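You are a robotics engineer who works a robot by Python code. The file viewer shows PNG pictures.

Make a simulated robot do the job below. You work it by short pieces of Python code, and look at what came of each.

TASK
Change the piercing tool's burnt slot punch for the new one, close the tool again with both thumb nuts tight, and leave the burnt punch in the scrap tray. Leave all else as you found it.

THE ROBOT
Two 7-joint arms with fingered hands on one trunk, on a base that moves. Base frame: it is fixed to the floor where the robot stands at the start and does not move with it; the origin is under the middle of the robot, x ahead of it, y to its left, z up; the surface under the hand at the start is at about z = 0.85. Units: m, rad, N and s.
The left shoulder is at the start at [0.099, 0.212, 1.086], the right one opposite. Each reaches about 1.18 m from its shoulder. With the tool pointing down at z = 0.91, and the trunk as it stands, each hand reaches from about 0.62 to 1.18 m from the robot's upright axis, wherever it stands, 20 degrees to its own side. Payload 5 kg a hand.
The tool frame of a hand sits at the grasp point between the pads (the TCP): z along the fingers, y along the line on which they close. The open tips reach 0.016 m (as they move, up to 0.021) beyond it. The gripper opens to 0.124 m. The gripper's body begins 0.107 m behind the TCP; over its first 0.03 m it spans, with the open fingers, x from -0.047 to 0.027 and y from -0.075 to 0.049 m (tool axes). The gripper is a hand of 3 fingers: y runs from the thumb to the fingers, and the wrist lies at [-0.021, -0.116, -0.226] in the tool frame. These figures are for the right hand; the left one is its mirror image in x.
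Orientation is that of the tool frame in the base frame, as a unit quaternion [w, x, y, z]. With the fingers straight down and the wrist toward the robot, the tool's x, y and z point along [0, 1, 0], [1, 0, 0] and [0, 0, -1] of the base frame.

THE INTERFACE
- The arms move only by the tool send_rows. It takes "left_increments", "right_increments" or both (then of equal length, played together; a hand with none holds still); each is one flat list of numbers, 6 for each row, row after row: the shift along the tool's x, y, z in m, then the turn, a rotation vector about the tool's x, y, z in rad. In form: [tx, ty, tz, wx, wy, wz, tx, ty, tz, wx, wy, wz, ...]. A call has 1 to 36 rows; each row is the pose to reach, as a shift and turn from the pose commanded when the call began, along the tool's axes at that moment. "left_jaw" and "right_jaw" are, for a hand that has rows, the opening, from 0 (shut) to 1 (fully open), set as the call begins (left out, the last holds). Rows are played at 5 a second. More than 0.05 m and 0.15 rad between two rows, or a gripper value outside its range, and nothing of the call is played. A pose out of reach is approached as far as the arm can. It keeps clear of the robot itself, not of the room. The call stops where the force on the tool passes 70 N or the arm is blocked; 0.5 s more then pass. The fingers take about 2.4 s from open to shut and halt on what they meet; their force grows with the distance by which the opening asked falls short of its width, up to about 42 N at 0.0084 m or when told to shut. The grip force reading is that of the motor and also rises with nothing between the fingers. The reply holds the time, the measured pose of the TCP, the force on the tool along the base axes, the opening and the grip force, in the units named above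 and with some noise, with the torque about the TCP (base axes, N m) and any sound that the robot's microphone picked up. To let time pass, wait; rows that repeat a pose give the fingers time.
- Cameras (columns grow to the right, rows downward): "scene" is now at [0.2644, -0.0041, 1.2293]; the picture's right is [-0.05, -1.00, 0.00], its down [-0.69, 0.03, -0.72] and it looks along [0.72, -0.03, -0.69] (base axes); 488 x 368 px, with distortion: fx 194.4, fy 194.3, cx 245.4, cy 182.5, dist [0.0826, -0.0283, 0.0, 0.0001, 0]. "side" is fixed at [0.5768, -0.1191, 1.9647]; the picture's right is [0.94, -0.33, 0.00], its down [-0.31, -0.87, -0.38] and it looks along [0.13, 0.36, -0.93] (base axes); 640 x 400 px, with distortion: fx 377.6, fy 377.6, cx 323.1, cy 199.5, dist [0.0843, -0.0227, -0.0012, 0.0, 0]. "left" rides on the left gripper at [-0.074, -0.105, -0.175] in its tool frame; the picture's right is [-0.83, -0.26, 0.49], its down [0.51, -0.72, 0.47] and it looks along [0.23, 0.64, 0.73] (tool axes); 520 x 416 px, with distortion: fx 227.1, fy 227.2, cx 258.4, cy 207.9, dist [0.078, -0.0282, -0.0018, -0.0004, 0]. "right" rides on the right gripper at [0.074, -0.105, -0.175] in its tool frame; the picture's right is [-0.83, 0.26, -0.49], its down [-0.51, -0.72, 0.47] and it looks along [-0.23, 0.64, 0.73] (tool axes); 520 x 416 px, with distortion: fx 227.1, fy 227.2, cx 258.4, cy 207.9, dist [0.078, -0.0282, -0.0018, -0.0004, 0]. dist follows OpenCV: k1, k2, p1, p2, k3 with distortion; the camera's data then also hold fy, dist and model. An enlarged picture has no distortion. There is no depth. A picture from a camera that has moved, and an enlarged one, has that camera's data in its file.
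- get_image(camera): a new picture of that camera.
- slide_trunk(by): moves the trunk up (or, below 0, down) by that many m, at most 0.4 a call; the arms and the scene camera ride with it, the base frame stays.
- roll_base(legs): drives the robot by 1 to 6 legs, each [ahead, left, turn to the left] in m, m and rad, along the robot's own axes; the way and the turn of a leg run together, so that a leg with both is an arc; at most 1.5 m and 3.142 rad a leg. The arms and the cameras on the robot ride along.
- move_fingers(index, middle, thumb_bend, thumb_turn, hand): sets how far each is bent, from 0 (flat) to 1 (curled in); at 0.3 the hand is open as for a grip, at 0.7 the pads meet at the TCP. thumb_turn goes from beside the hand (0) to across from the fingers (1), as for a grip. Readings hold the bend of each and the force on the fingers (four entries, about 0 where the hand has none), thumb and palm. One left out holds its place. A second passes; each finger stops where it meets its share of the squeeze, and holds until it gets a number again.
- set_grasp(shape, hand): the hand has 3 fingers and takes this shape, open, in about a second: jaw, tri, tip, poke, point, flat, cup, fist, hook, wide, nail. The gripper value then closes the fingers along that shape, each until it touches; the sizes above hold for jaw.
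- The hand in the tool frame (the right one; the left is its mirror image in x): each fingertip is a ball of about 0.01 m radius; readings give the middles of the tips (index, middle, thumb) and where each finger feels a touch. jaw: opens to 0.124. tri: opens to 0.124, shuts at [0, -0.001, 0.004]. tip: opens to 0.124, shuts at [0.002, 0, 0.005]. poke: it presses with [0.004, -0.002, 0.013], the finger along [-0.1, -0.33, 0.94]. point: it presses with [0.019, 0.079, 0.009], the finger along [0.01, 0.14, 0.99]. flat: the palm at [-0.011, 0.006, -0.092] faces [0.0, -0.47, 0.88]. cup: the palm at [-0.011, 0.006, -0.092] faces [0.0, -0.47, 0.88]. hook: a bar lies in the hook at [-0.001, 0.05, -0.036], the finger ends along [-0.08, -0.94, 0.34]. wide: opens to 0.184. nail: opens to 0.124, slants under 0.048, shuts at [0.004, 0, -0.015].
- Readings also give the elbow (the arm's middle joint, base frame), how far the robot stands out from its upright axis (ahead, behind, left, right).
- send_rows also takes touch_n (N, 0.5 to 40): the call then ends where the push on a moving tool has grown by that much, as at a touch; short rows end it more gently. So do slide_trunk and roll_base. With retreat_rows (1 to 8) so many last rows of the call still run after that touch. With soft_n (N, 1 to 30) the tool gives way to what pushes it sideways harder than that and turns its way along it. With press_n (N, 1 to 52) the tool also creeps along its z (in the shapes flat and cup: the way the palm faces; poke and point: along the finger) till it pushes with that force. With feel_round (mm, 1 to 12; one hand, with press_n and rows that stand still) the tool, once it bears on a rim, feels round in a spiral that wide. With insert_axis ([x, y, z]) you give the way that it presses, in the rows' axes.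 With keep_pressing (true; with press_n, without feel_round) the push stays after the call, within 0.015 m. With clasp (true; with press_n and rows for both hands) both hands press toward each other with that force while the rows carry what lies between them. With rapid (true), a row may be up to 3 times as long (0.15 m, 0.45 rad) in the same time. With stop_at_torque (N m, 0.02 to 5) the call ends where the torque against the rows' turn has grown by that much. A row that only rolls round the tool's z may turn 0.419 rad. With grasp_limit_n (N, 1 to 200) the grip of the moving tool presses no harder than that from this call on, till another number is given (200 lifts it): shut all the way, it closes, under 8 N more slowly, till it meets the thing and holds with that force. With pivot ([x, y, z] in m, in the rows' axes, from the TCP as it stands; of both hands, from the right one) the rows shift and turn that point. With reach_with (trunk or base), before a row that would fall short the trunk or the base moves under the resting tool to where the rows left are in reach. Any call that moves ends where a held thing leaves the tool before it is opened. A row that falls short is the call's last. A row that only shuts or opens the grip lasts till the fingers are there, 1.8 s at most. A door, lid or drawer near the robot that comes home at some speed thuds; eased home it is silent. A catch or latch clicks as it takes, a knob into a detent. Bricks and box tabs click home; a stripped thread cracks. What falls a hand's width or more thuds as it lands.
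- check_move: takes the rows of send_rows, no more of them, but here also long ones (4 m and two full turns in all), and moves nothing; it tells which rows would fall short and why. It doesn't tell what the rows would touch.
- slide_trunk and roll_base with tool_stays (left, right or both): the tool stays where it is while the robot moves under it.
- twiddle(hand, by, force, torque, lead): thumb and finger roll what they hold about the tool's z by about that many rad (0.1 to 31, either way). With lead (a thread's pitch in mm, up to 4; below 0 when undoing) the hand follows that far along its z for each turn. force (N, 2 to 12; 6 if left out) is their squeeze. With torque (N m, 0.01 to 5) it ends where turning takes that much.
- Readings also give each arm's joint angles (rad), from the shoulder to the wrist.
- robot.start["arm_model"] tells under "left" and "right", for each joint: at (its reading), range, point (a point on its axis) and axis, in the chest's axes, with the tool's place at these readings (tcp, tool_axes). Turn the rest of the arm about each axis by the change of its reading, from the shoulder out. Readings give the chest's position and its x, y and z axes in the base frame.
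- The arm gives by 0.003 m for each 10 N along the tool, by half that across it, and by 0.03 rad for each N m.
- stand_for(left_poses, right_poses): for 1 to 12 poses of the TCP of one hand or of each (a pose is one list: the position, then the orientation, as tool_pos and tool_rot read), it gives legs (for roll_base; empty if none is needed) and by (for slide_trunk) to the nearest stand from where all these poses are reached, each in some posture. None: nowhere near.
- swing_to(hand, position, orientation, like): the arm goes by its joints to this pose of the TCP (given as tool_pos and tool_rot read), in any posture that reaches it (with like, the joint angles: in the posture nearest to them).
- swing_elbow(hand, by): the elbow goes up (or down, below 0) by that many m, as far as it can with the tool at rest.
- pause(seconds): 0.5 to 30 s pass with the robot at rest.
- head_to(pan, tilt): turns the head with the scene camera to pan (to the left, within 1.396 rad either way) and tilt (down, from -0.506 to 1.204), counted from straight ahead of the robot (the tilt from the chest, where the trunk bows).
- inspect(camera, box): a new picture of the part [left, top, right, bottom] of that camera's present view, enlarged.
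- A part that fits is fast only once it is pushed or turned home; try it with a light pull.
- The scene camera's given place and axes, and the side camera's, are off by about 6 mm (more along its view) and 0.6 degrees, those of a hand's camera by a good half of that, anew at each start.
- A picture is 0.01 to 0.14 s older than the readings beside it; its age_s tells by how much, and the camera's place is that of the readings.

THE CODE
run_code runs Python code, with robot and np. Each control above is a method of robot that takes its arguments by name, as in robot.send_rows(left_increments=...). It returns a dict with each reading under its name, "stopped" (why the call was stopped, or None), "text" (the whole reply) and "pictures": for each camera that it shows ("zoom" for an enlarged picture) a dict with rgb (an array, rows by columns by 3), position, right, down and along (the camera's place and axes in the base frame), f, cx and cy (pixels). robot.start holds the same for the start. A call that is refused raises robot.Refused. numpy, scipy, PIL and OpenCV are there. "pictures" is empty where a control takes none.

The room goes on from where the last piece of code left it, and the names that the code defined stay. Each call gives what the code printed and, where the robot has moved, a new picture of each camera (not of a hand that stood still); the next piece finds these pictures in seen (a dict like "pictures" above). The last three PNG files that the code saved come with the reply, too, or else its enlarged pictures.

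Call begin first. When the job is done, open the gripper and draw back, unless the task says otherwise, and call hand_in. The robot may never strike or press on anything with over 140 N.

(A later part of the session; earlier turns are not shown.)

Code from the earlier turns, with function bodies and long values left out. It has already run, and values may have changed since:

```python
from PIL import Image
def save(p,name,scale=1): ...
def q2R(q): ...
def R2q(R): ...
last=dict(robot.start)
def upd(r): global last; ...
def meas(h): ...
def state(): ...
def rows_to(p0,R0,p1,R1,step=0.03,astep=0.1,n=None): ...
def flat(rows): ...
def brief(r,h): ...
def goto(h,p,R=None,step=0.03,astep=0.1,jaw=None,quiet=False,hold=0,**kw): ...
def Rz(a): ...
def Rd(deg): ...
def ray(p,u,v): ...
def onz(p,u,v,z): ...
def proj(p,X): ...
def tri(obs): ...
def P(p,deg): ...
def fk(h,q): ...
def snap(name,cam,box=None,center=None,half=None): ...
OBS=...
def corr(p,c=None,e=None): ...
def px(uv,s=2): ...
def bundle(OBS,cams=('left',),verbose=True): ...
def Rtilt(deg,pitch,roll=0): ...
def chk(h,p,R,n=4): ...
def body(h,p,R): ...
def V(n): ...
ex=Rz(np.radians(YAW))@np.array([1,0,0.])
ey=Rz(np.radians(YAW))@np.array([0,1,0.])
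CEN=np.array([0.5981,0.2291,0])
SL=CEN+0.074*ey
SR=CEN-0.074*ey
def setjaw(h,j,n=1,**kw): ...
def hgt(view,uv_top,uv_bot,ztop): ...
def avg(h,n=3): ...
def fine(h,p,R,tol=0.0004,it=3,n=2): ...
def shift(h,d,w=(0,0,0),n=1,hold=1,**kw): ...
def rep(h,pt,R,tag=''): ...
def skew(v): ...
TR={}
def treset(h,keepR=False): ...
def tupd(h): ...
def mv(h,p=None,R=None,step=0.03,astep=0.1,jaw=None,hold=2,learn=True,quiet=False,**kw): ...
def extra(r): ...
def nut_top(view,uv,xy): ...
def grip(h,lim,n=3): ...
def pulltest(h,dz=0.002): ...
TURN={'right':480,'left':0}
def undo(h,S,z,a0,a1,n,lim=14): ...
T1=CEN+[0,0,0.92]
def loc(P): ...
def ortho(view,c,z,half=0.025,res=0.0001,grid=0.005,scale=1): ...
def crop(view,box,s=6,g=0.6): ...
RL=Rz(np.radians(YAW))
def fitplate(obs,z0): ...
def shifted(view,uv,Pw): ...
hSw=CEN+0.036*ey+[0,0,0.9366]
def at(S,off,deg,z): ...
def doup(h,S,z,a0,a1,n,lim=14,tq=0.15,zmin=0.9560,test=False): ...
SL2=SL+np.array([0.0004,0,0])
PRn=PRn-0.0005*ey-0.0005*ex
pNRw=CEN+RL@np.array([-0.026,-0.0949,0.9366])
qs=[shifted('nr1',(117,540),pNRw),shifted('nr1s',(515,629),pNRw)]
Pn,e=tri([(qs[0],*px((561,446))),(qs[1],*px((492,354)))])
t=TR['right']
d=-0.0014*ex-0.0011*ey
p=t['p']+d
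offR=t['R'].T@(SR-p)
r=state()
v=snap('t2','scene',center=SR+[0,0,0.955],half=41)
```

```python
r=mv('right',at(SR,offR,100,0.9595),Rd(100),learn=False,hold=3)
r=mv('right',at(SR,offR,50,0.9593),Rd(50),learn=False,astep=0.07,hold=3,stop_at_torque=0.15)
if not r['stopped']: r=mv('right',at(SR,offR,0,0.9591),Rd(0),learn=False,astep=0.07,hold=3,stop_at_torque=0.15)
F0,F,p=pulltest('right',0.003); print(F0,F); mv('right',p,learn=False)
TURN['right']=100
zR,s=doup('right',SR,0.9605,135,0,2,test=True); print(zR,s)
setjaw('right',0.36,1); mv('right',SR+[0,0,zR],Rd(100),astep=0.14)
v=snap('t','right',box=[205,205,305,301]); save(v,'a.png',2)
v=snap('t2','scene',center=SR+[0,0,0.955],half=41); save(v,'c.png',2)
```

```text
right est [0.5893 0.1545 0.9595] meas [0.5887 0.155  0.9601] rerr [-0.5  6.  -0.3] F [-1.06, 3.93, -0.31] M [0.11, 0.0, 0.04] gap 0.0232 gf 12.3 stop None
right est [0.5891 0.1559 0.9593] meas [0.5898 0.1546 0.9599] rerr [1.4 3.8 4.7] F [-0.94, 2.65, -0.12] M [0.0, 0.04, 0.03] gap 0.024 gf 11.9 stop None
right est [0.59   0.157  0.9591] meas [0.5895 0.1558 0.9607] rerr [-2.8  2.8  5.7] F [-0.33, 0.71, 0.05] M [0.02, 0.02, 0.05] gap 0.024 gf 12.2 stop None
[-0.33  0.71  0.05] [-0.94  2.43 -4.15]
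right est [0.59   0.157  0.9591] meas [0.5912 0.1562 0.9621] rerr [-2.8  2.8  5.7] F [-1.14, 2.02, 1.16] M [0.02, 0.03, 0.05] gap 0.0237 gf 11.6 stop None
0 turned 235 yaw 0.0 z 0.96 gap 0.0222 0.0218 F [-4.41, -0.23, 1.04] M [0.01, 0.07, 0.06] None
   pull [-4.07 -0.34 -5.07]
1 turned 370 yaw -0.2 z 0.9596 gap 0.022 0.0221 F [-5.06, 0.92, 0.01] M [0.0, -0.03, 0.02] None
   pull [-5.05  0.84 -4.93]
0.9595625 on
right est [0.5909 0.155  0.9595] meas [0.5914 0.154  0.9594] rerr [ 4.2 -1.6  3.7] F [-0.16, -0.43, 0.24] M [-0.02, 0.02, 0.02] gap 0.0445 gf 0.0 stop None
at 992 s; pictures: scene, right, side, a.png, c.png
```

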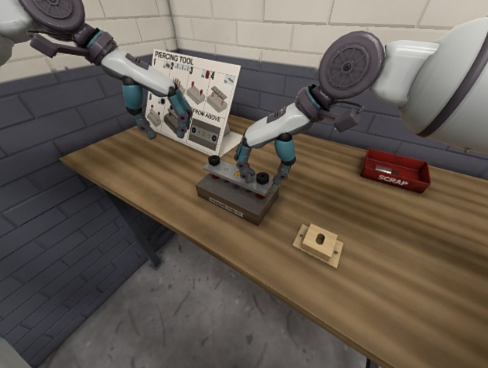

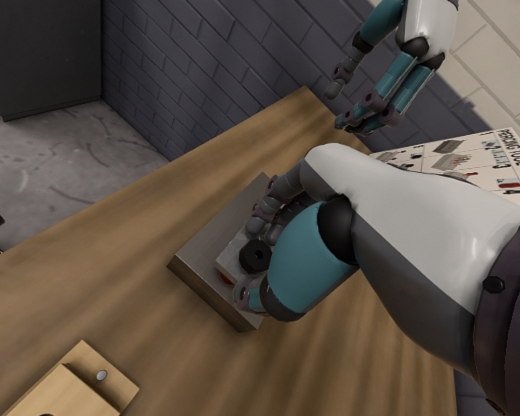

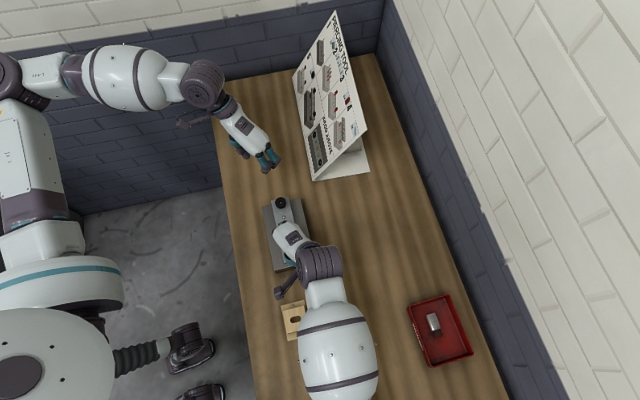

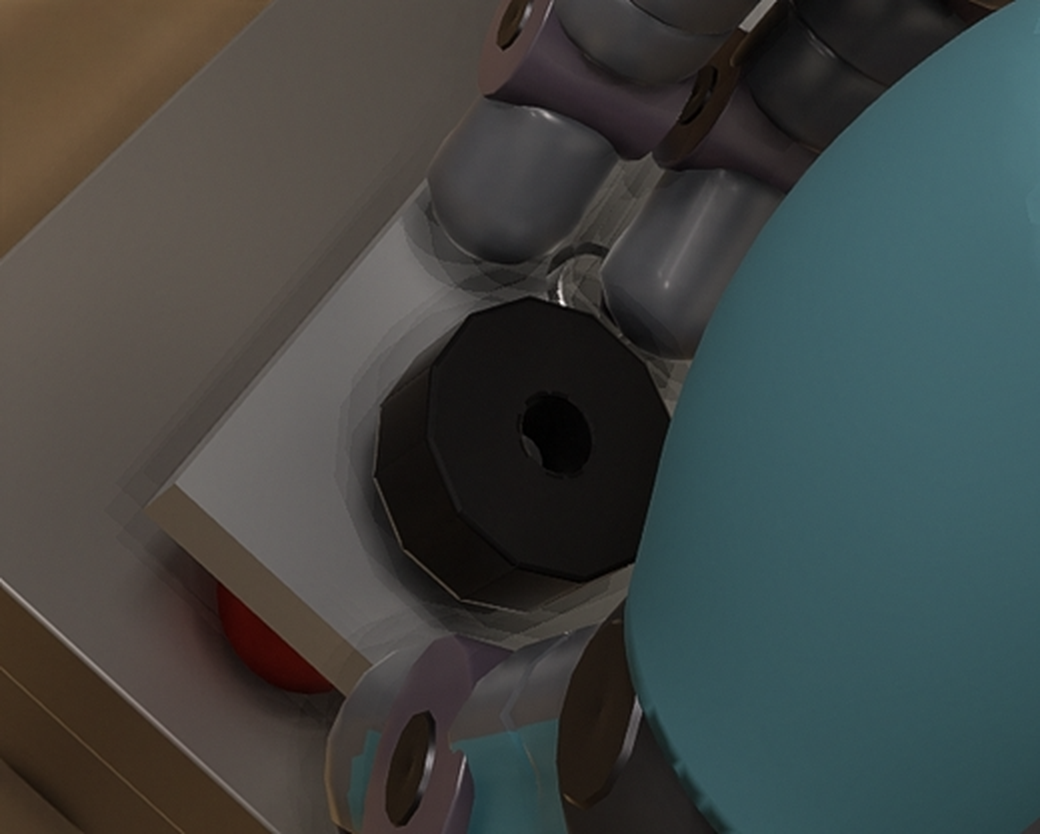

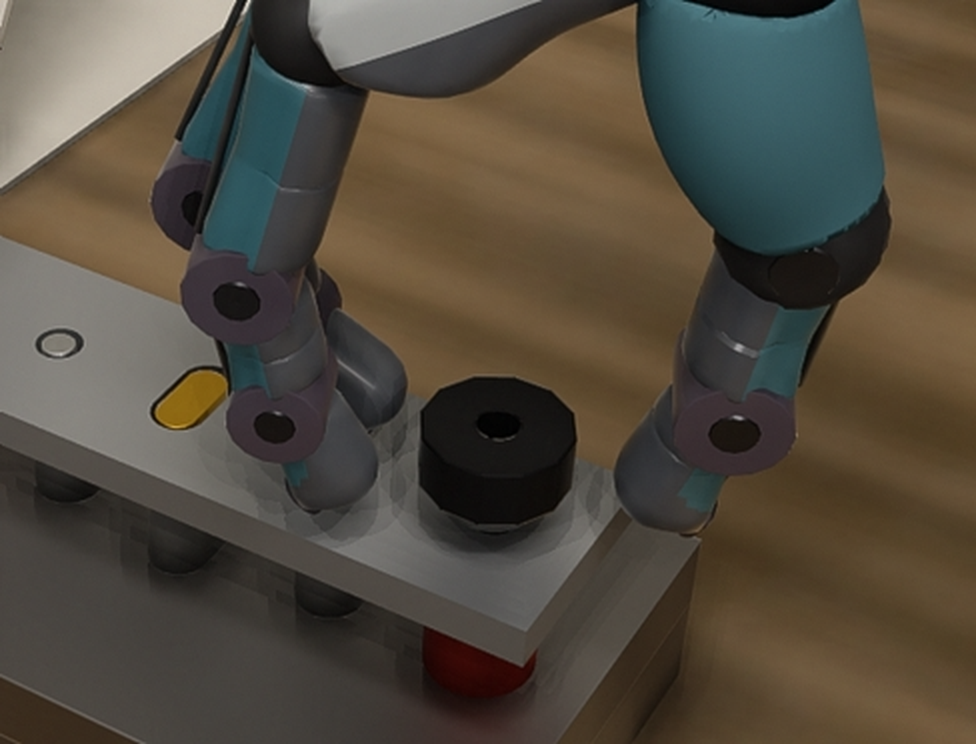

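```python
zR,s=doup('right',SR,zR,135,0,10,tq=0.12); print(zR,s)
v=snap('t','right',box=[205,205,305,301]); save(v,'a.png',2)
v=snap('t2','scene',center=SR+[0,0,0.955],half=41); save(v,'c.png',2)
```

```text
0 turned 505 yaw 0.0 z 0.9591 gap 0.0217 0.0217 F [-2.15, 1.68, 1.54] M [0.05, 0.0, 0.03] None
1 turned 640 yaw 0.0 z 0.9586 gap 0.0213 0.0209 F [0.99, 0.59, 2.84] M [0.0, -0.06, 0.02] None
2 turned 775 yaw -0.0 z 0.9582 gap 0.0206 0.021 F [-0.85, -1.5, 2.32] M [0.02, -0.04, 0.06] None
3 turned 910 yaw -0.2 z 0.9577 gap 0.0226 0.0227 F [-1.15, -1.3, 0.07] M [0.01, 0.03, 0.02] None
4 turned 1045 yaw -0.2 z 0.9572 gap 0.0204 0.021 F [-0.41, -0.47, 0.0] M [-0.02, -0.02, 0.04] None
5 turned 1181 yaw -0.2 z 0.9567 gap 0.02 0.0211 F [-2.17, -0.92, 0.41] M [0.01, 0.01, 0.01] None
6 turned 1316 yaw -0.2 z 0.9563 gap 0.0231 0.0201 F [-2.55, -3.75, 0.0] M [-0.01, 0.01, -0.01] None
7 turned 1451 yaw -0.2 z 0.956 gap 0.0225 0.0211 F [-3.11, -3.51, 0.44] M [0.0, -0.01, 0.12] None
8 turned 1481 yaw 104.8 z 0.956 gap 0.0206 0.0206 F [0.6, -0.8, 0.6] M [0.01, 0.0, 0.09] stopped in row 7 (right hand): the torque grew by the amount asked; the commanded pose is now the measured one
0.956 stopped
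at 1113 s; pictures: scene, right, side, a.png, c.png
```

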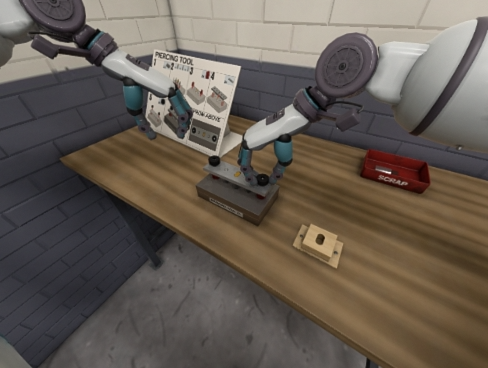

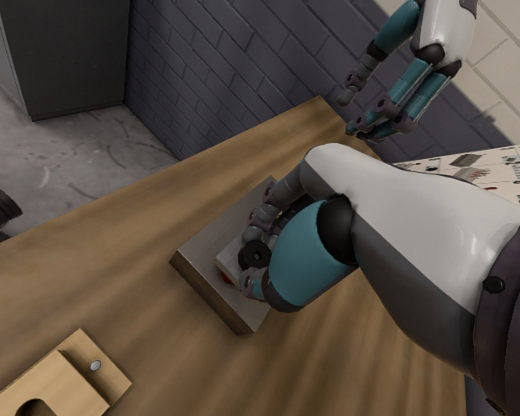

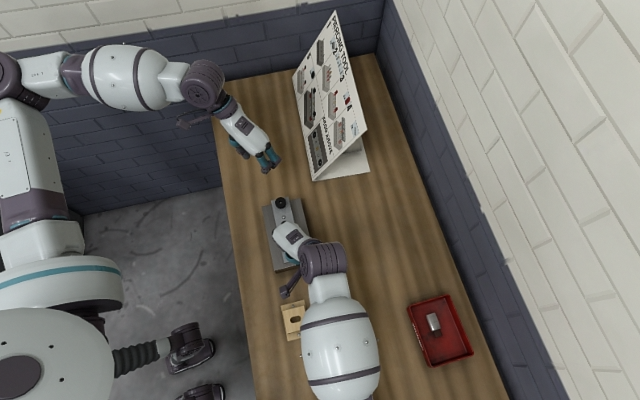

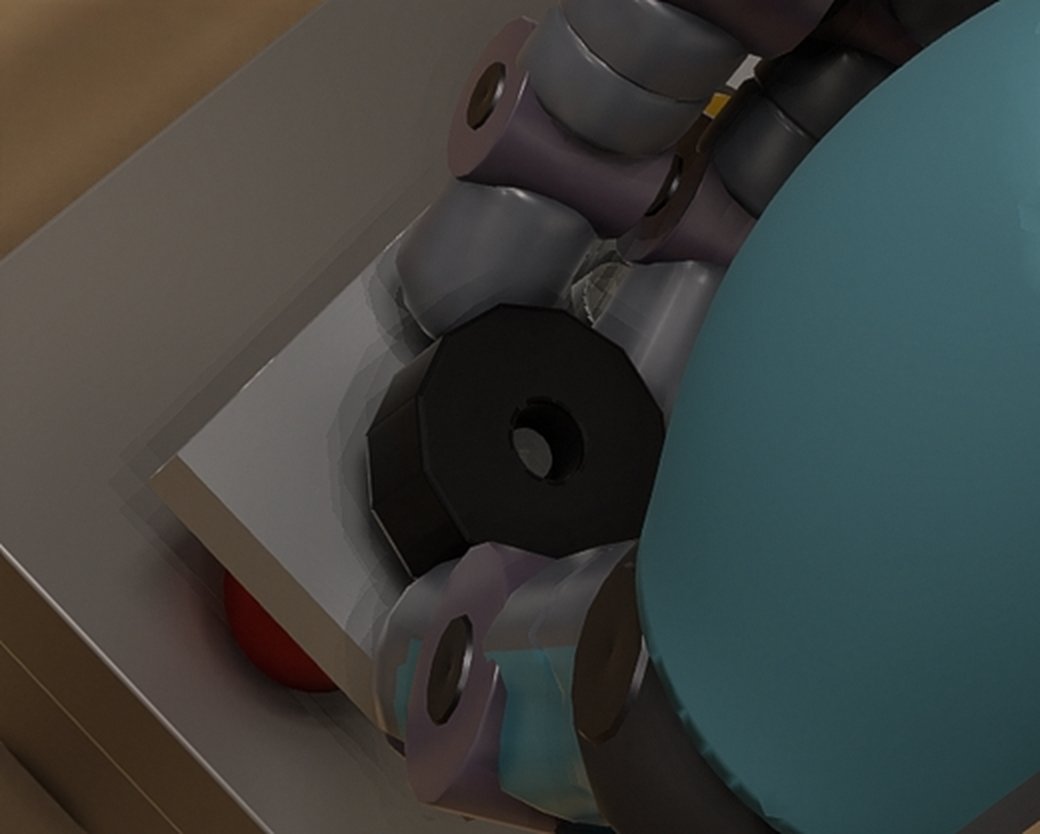

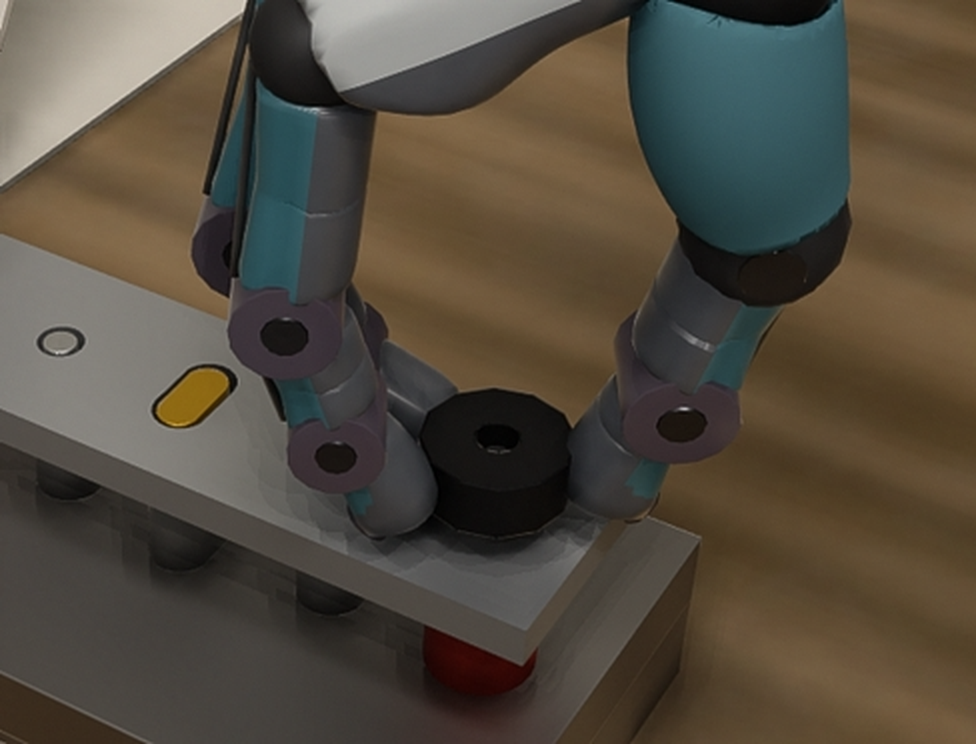

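```python
def yaw_of(R): return np.degrees(np.arctan2(R[1,1],R[0,1]))
def snug(h,S,target,lim=18,stepdeg=3,n=16):
    setjaw(h,0.0,3,grasp_limit_n=lim)
    a=yaw_of(TR[h]['R']); 
    for i in range(n):
        a-=stepdeg
        r=mv(h,S+[0,0,0.9560],Rd(a),learn=False,hold=2,quiet=True)
        Ms=[r[h+'_moment'][2]]+[state()[h+'_moment'][2] for k in range(2)]
        print(round(a,1),'Mz',Ms,'F',last[h+'_mean force'],'ff',last[h+'_finger forces'],r['stopped'],[l for l in r['text'].split('\n') if 'sound' in l or 'hear' in l])
        if np.mean(Ms)>=target or r['stopped']: break
v=snap('s0','right',box=[205,205,305,301])
snug('right',SR,0.22)
v=snap('s1','right',box=[205,205,305,301]); save(v,'a.png',2)
Image.fromarray(np.hstack([ortho('s0',SR,0.9575),ortho('s1',SR,0.9575)])).save('b.png')
```

```text
101.8 Mz [0.2, 0.18, 0.18] F [3.82, -1.14, -1.06] ff [8.2, 8.3, 0.1, 0.0, 18.3, 0.0] None []
98.8 Mz [0.17, 0.18, 0.19] F [4.37, -1.62, -1.62] ff [8.4, 7.9, 0.0, 0.0, 18.6, 0.0] None []
95.8 Mz [0.21, 0.18, 0.19] F [4.76, -1.19, -1.08] ff [8.6, 7.9, 0.0, 0.1, 18.7, 0.1] None []
92.8 Mz [0.22, 0.24, 0.21] F [5.83, -0.05, -1.77] ff [8.8, 8.3, 0.1, 0.0, 18.3, 0.0] None []
at 1121 s; pictures: scene, right, side, a.png, b.png
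```

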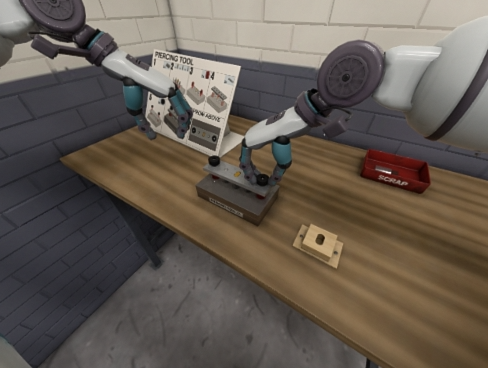

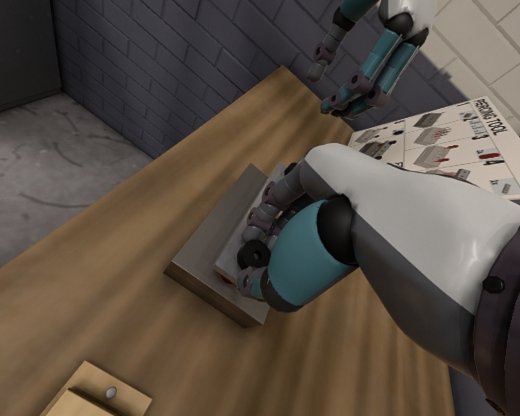

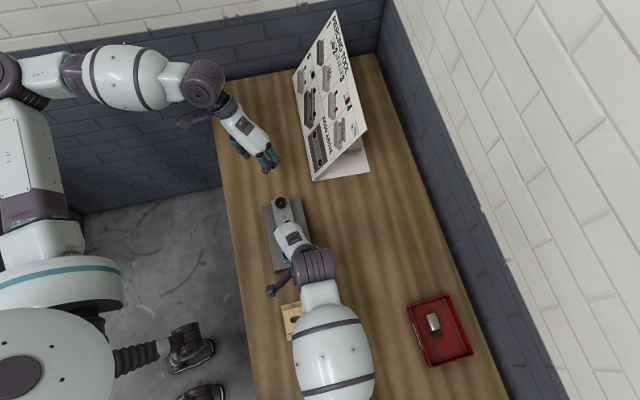

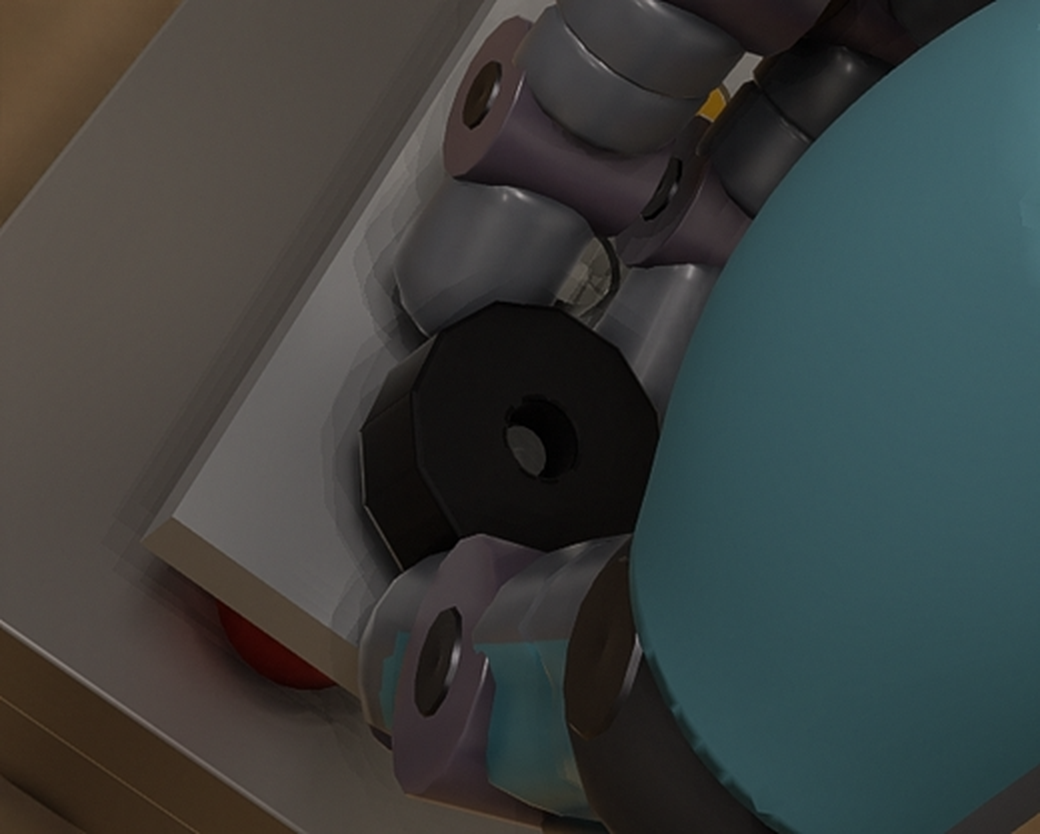

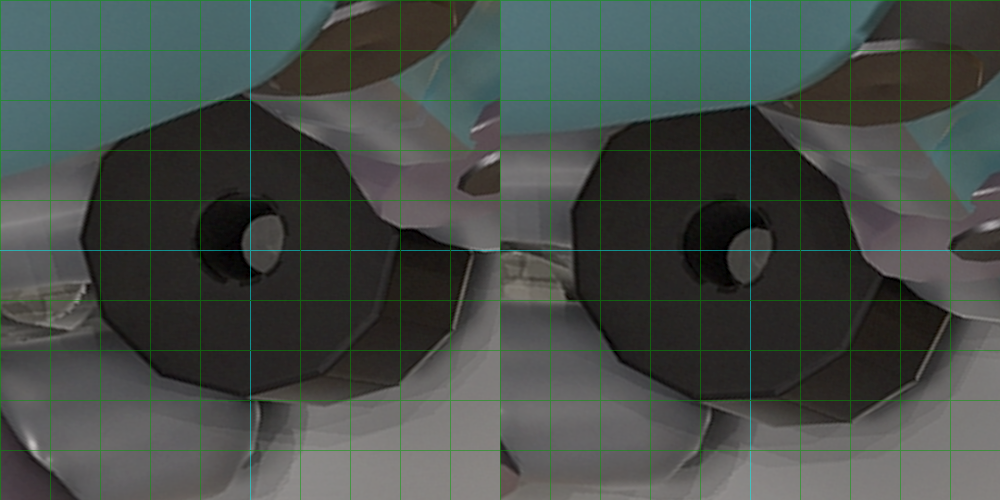

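```python
setjaw('right',0.38,2)
v=snap('s2','right',box=[205,205,305,301])
p=TR['right']['p'].copy(); p[2]=1.02; mv('right',p,step=0.01)
mv('right',[0.66,-0.05,1.03],Rd(45))
state(); tupd('left')
mv('left',SL2+[0,0,1.0],Rd(-30))
mv('left',SL2+[0,0,0.975],Rd(-30),step=0.01)
mv('left',SL2+[0,0,0.956],Rd(-30),step=0.005,touch_n=4)
grip('left',18,8)
v=snap('s3','left',box=[215,205,315,301])
snug('left',SL2,0.225)
v=snap('s4','left',box=[215,205,315,301]); save(v,'a.png',2)
Image.fromarray(np.vstack([np.hstack([ortho('s1',SR,0.9575),ortho('s2',SR,0.9575)]),np.hstack([ortho('s3',SL,0.9575),ortho('s4',SL,0.9575)])])).save('b.png')
```

```text
right est [0.5906 0.1559 1.0209] meas [0.5905 0.1563 1.0217] rerr [ 0.  -2.  -3.2] F [-0.2, -0.14, 0.16] M [-0.02, -0.01, 0.02] gap 0.0463 gf 0.1 stop None
right est [ 0.6593 -0.0498  1.0298] meas [ 0.6587 -0.0494  1.0295] rerr [-1.5 -3.7 -3.1] F [-0.05, -0.74, -0.14] M [-0.01, -0.02, 0.01] gap 0.0463 gf 0.0 stop None
left est [0.6058 0.3031 1.0004] meas [0.6055 0.3041 1.0012] rerr [ 0.   0.  -1.7] F [0.1, -0.32, -0.15] M [-0.01, 0.03, 0.01] gap 0.0476 gf 0.1 stop None
left est [0.605  0.3026 0.9749] meas [0.6027 0.3021 0.9745] rerr [ 0.   0.  -1.7] F [-0.36, 0.11, -0.21] M [0.02, 0.05, -0.02] gap 0.0476 gf 0.0 stop None
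left est [0.6056 0.3025 0.9559] meas [0.6045 0.3017 0.9554] rerr [ 0.   0.  -1.7] F [0.38, 0.15, 0.18] M [0.02, 0.01, -0.03] gap 0.0476 gf 0.0 stop None
grip gap 0.0226 gf 18.2 ff [7.7, 8.9, 0.1, 0.1, 16.3, 0.0] tips [[-0.0119, 0.0183, 0.0041], [0.0118, 0.0186, 0.004], [0.0, -0.0225, 0.0032]] F [-0.87, 0.5, 0.2] M [0.01, 0.0, 0.05] None
-33.0 Mz [0.04, 0.07, 0.08] F [-3.3, -0.17, 0.0] ff [8.0, 9.1, 0.0, 0.1, 16.8, 0.0] None []
-36.0 Mz [0.13, 0.13, 0.14] F [-2.64, 1.84, -0.07] ff [6.1, 10.1, 0.0, 0.0, 17.3, 0.0] None []
-39.0 Mz [0.18, 0.15, 0.13] F [-2.71, 2.41, -0.03] ff [6.4, 10.5, 0.1, 0.1, 17.4, 0.0] None []
-42.0 Mz [0.13, 0.19, 0.17] F [-3.99, -1.11, -0.08] ff [7.1, 10.0, 0.1, 0.0, 16.6, 0.1] None []
-45.0 Mz [0.2, 0.15, 0.17] F [-3.77, -1.04, -0.02] ff [7.3, 10.4, 0.1, 0.1, 16.6, 0.1] None []
-48.0 Mz [0.23, 0.21, 0.15] F [-1.53, -0.32, 0.29] ff [7.2, 12.0, 0.0, 0.0, 16.3, 0.0] None []
-51.0 Mz [0.19, 0.23, 0.2] F [-1.6, 2.66, -0.09] ff [6.6, 11.8, 0.0, 0.0, 17.1, 0.0] None []
-54.0 Mz [0.18, 0.21, 0.23] F [-3.94, 2.04, 0.48] ff [7.3, 11.1, 0.0, 0.0, 17.8, 0.0] None []
-57.0 Mz [0.26, 0.22, 0.22] F [-1.61, 3.5, 0.21] ff [6.5, 12.1, 0.0, 0.0, 17.0, 0.0] None []
at 1152 s; pictures: scene, right, left, side, a.png, b.png
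```

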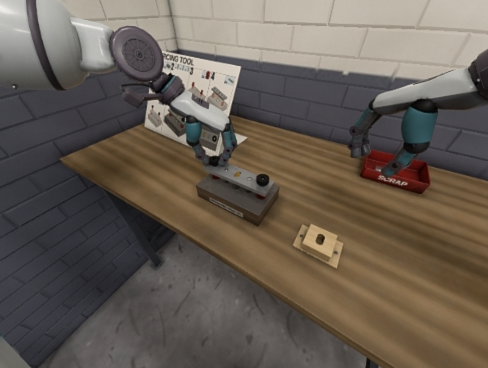

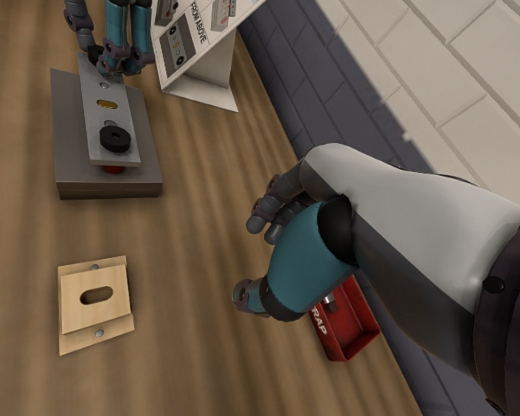

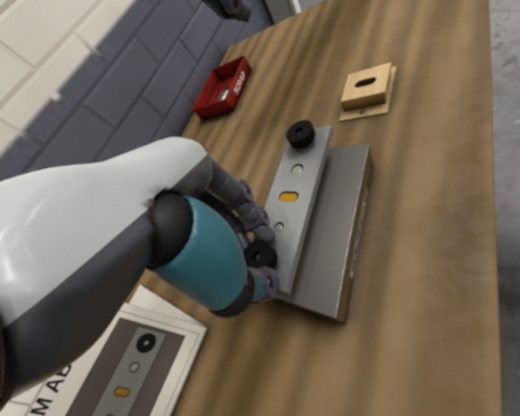

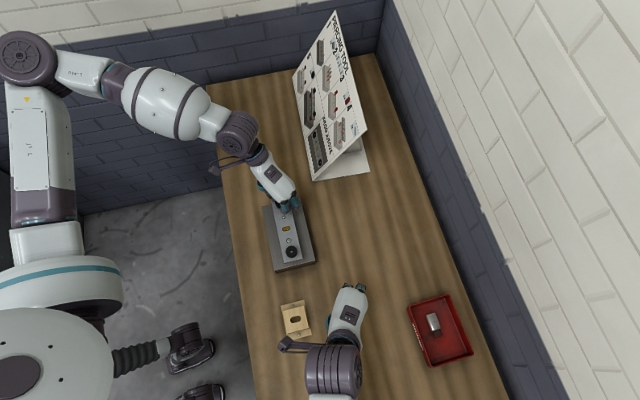

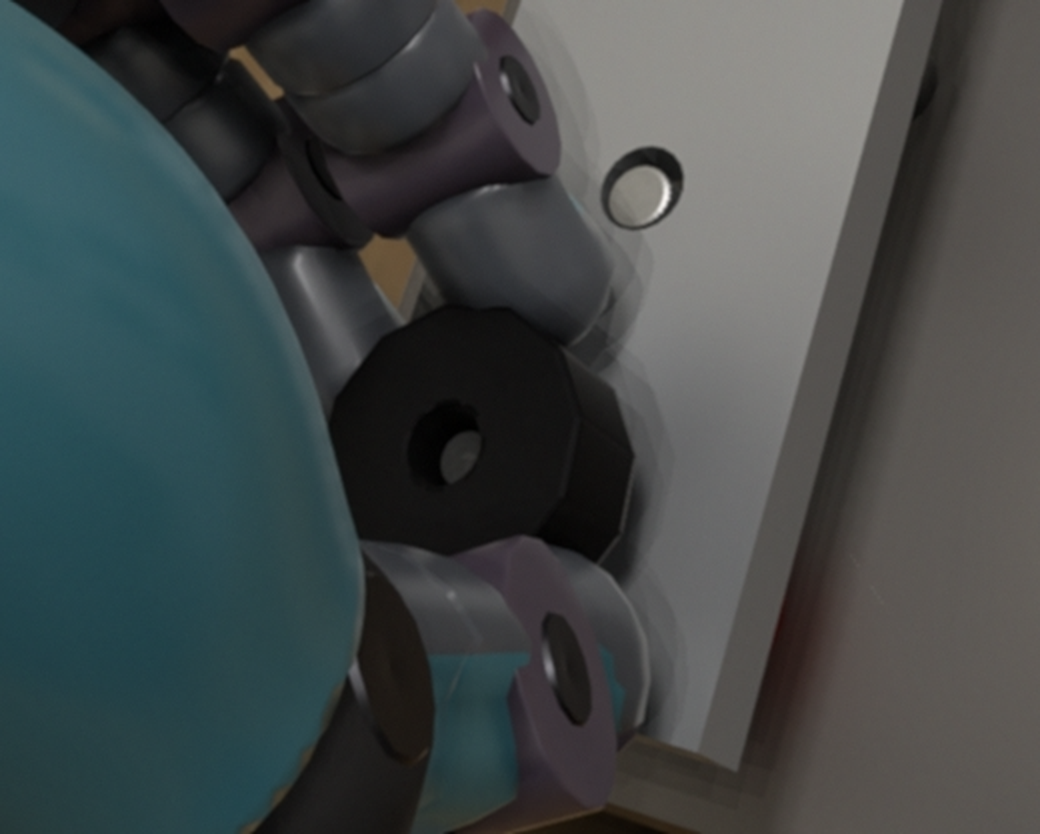

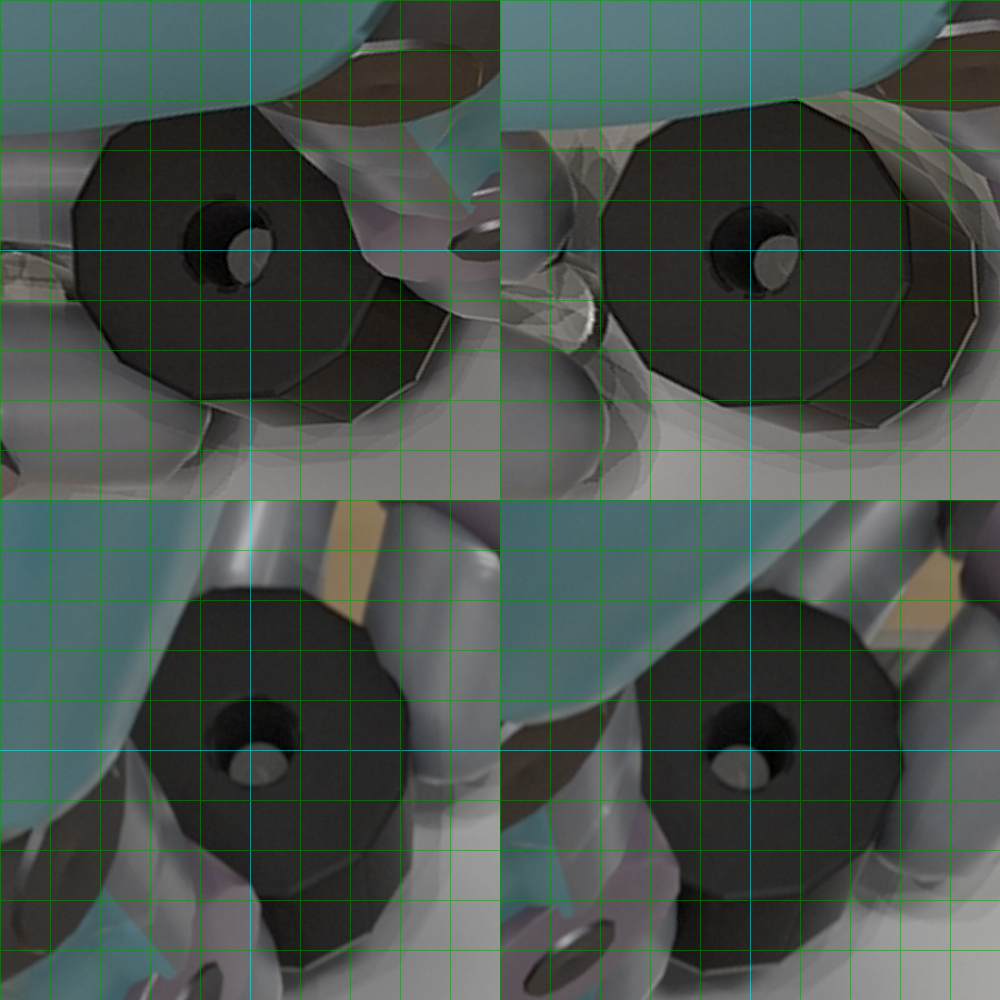

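```python
r=setjaw('left',0.4,2); extra(r)
p=TR['left']['p'].copy(); p[2]=1.03; mv('left',p,step=0.01)
mv('left',[0.51,0.44,1.07],Rd(0),jaw=1.0)
R=Rtilt(35,-22,0); p=T1-R@np.array((0.07,0.03,0.15)); t=chk('right',p,R,6); print(p,t)
if t.startswith('every'):
    mv('right',p,R,hold=3); v=snap('F1','right',center=T1,half=105); save(v,'a.png',2)
mv('right',[0.68,-0.07,1.08],Rd(10),jaw=1.0)
v=snap('F2','scene',box=[188,140,292,228]); save(v,'b.png',2)
v=snap('F3','side',box=[240,160,490,380]); save(v,'c.png',2)
```

```text
> left joints allow a turn about the tool's z of: [2.967, -0.524]
left est [0.606 0.303 1.03 ] meas [0.6061 0.3033 1.03  ] rerr [-1.9 -0.6  0.2] F [0.17, 0.32, -0.41] M [0.0, 0.03, -0.01] gap 0.0492 gf 0.0 stop None
left est [0.5095 0.4401 1.0706] meas [0.5088 0.4405 1.0714] rerr [-1.4  4.2  2.8] F [-0.42, 0.66, -0.16] M [-0.04, 0.05, -0.01] gap 0.1183 gf 0.0 stop None
[0.5694 0.1236 1.0478] every row is in reach
right fingertips at the last pose, as now bent (base frame): [[0.59, 0.153, 1.057], [0.603, 0.133, 1.057], [0.544, 0.107, 1.032]]
right est [0.5695 0.1236 1.0481] meas [0.5695 0.1236 1.0485] rerr [-0.3  0.7 -1. ] F [-0.04, 0.18, 0.4] M [0.01, -0.04, 0.03] gap 0.0463 gf 0.0 stop None
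right est [ 0.6791 -0.0697  1.0797] meas [ 0.678  -0.0692  1.0792] rerr [0.  0.  2.4] F [0.18, -0.24, 0.14] M [-0.02, 0.0, -0.02] gap 0.1155 gf 0.0 stop None
at 1164 s; pictures: scene, right, left, side, a.png, b.png, c.png
```

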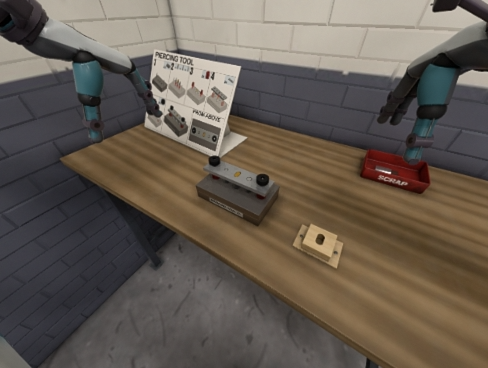

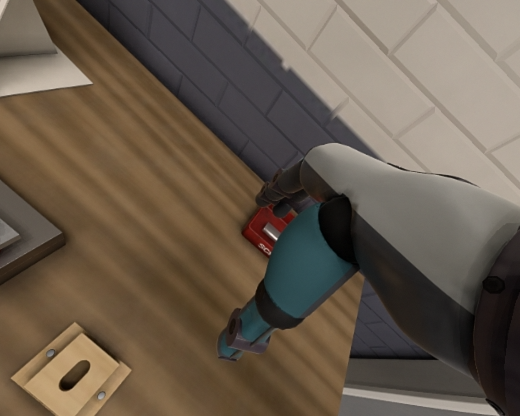

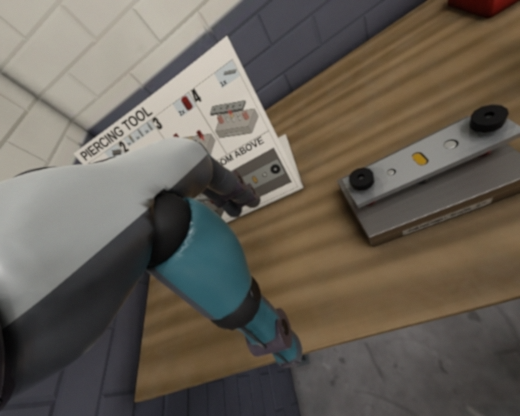

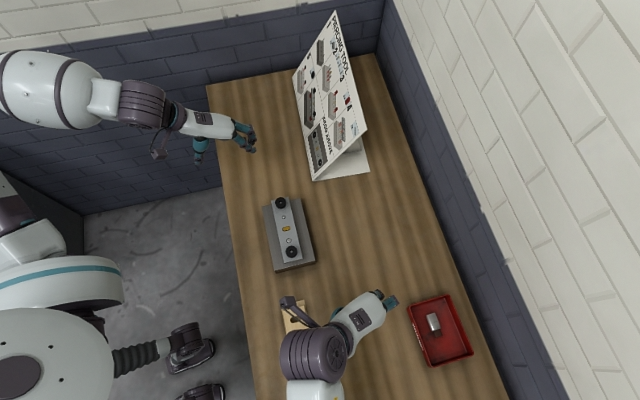

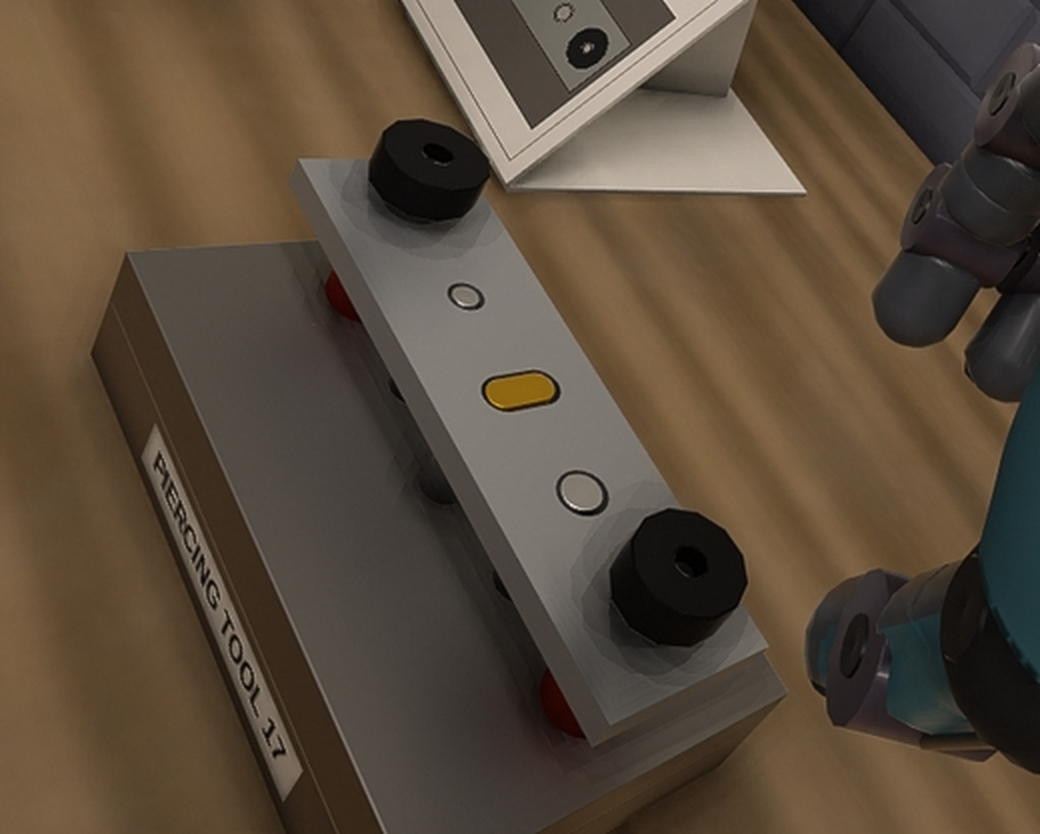

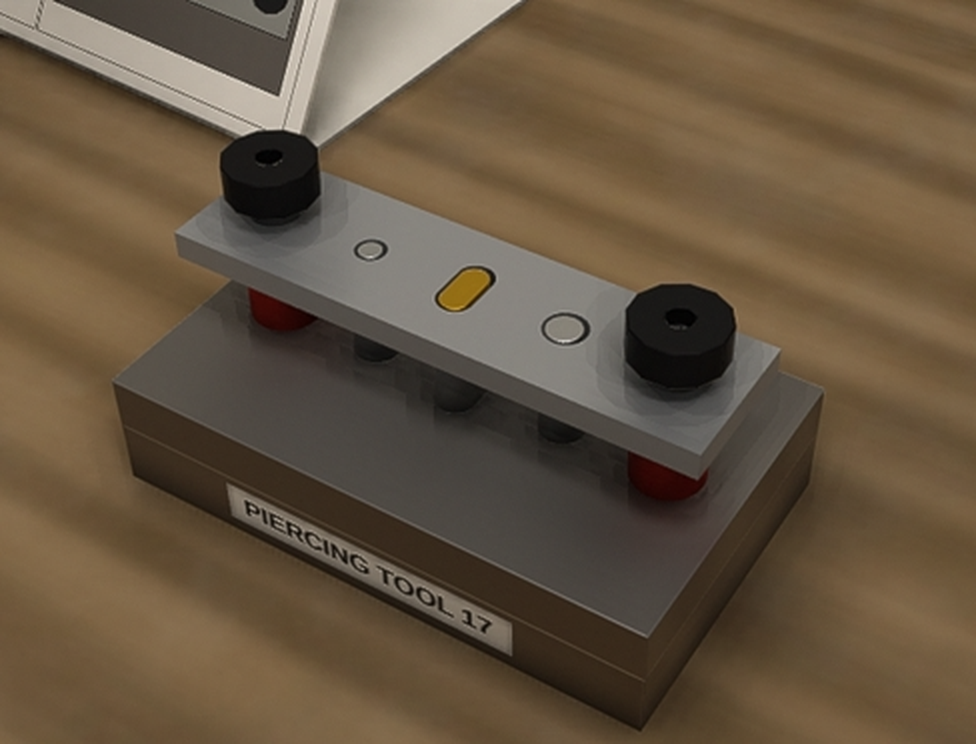

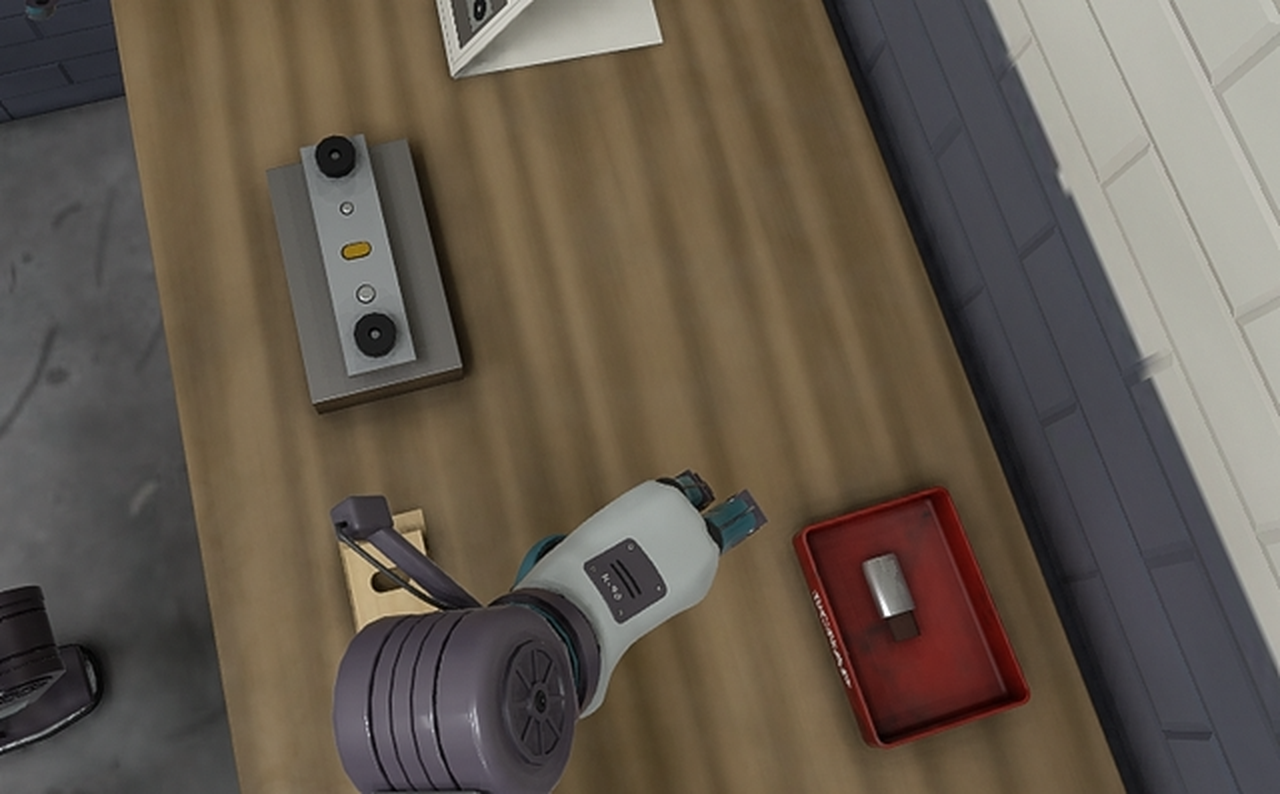

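```python
def nuth(view,refs,nuts):
    ref=np.mean([ (np.eye(3)-np.outer(d,d))@(Pw-o) for (o,d),Pw in [(ray(V(view),*px(uv)),Pw) for uv,Pw in refs]],0)
    q=dict(V(view)); q['position']=q['position']+ref; out=[]
    for uv,S in nuts:
        o,d=ray(q,*px(uv)); t=((S[:2]-o[:2])@d[:2])/(d[:2]@d[:2]); out.append(round((o+t*d)[2],4))
    return out
hBw=CEN-0.036*ey+[0,0,0.9366]
print('now',nuth('F1',[((466,296),hSw),((582,492),hBw)],[((437,153),SL),((690,561),SR)]))
print('start',nuth('R3',[(OBS['R3']['hS'],hSw),(OBS['R3']['hB'],hBw)],[(OBS['R3']['nL'],SL),(OBS['R3']['nR'],SR)]))
r=state(); print(r['left_tool_pos'],r['right_tool_pos'],r['left_finger_gap'],r['right_finger_gap'],r['left_mean force'],r['right_mean force'],r['stands out'])
```

```text
now [np.float64(0.9581), np.float64(0.9582)]
start [np.float64(0.9578), np.float64(0.9579)]
[0.509, 0.439, 1.0722] [0.6781, -0.0694, 1.079] 0.1183 0.1155 [-0.42, 0.06, 0.02] [-0.17, 0.06, -0.1] [0.777, 0.294, 0.715, 0.606]
at 1167 s; pictures: scene, side
```

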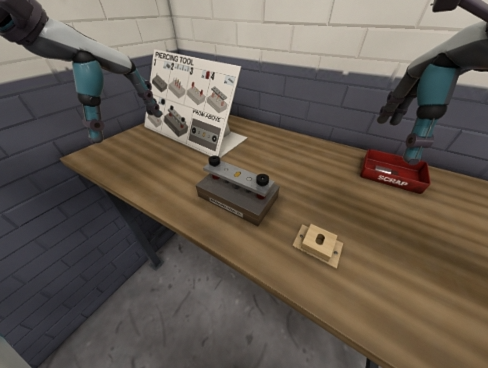

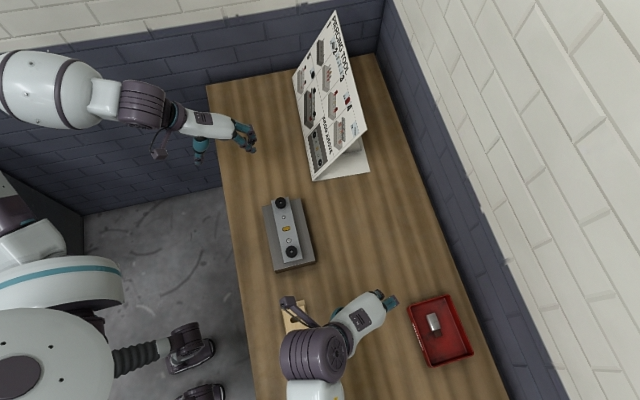

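Request:
hand_in()

```text
Handed in.
```

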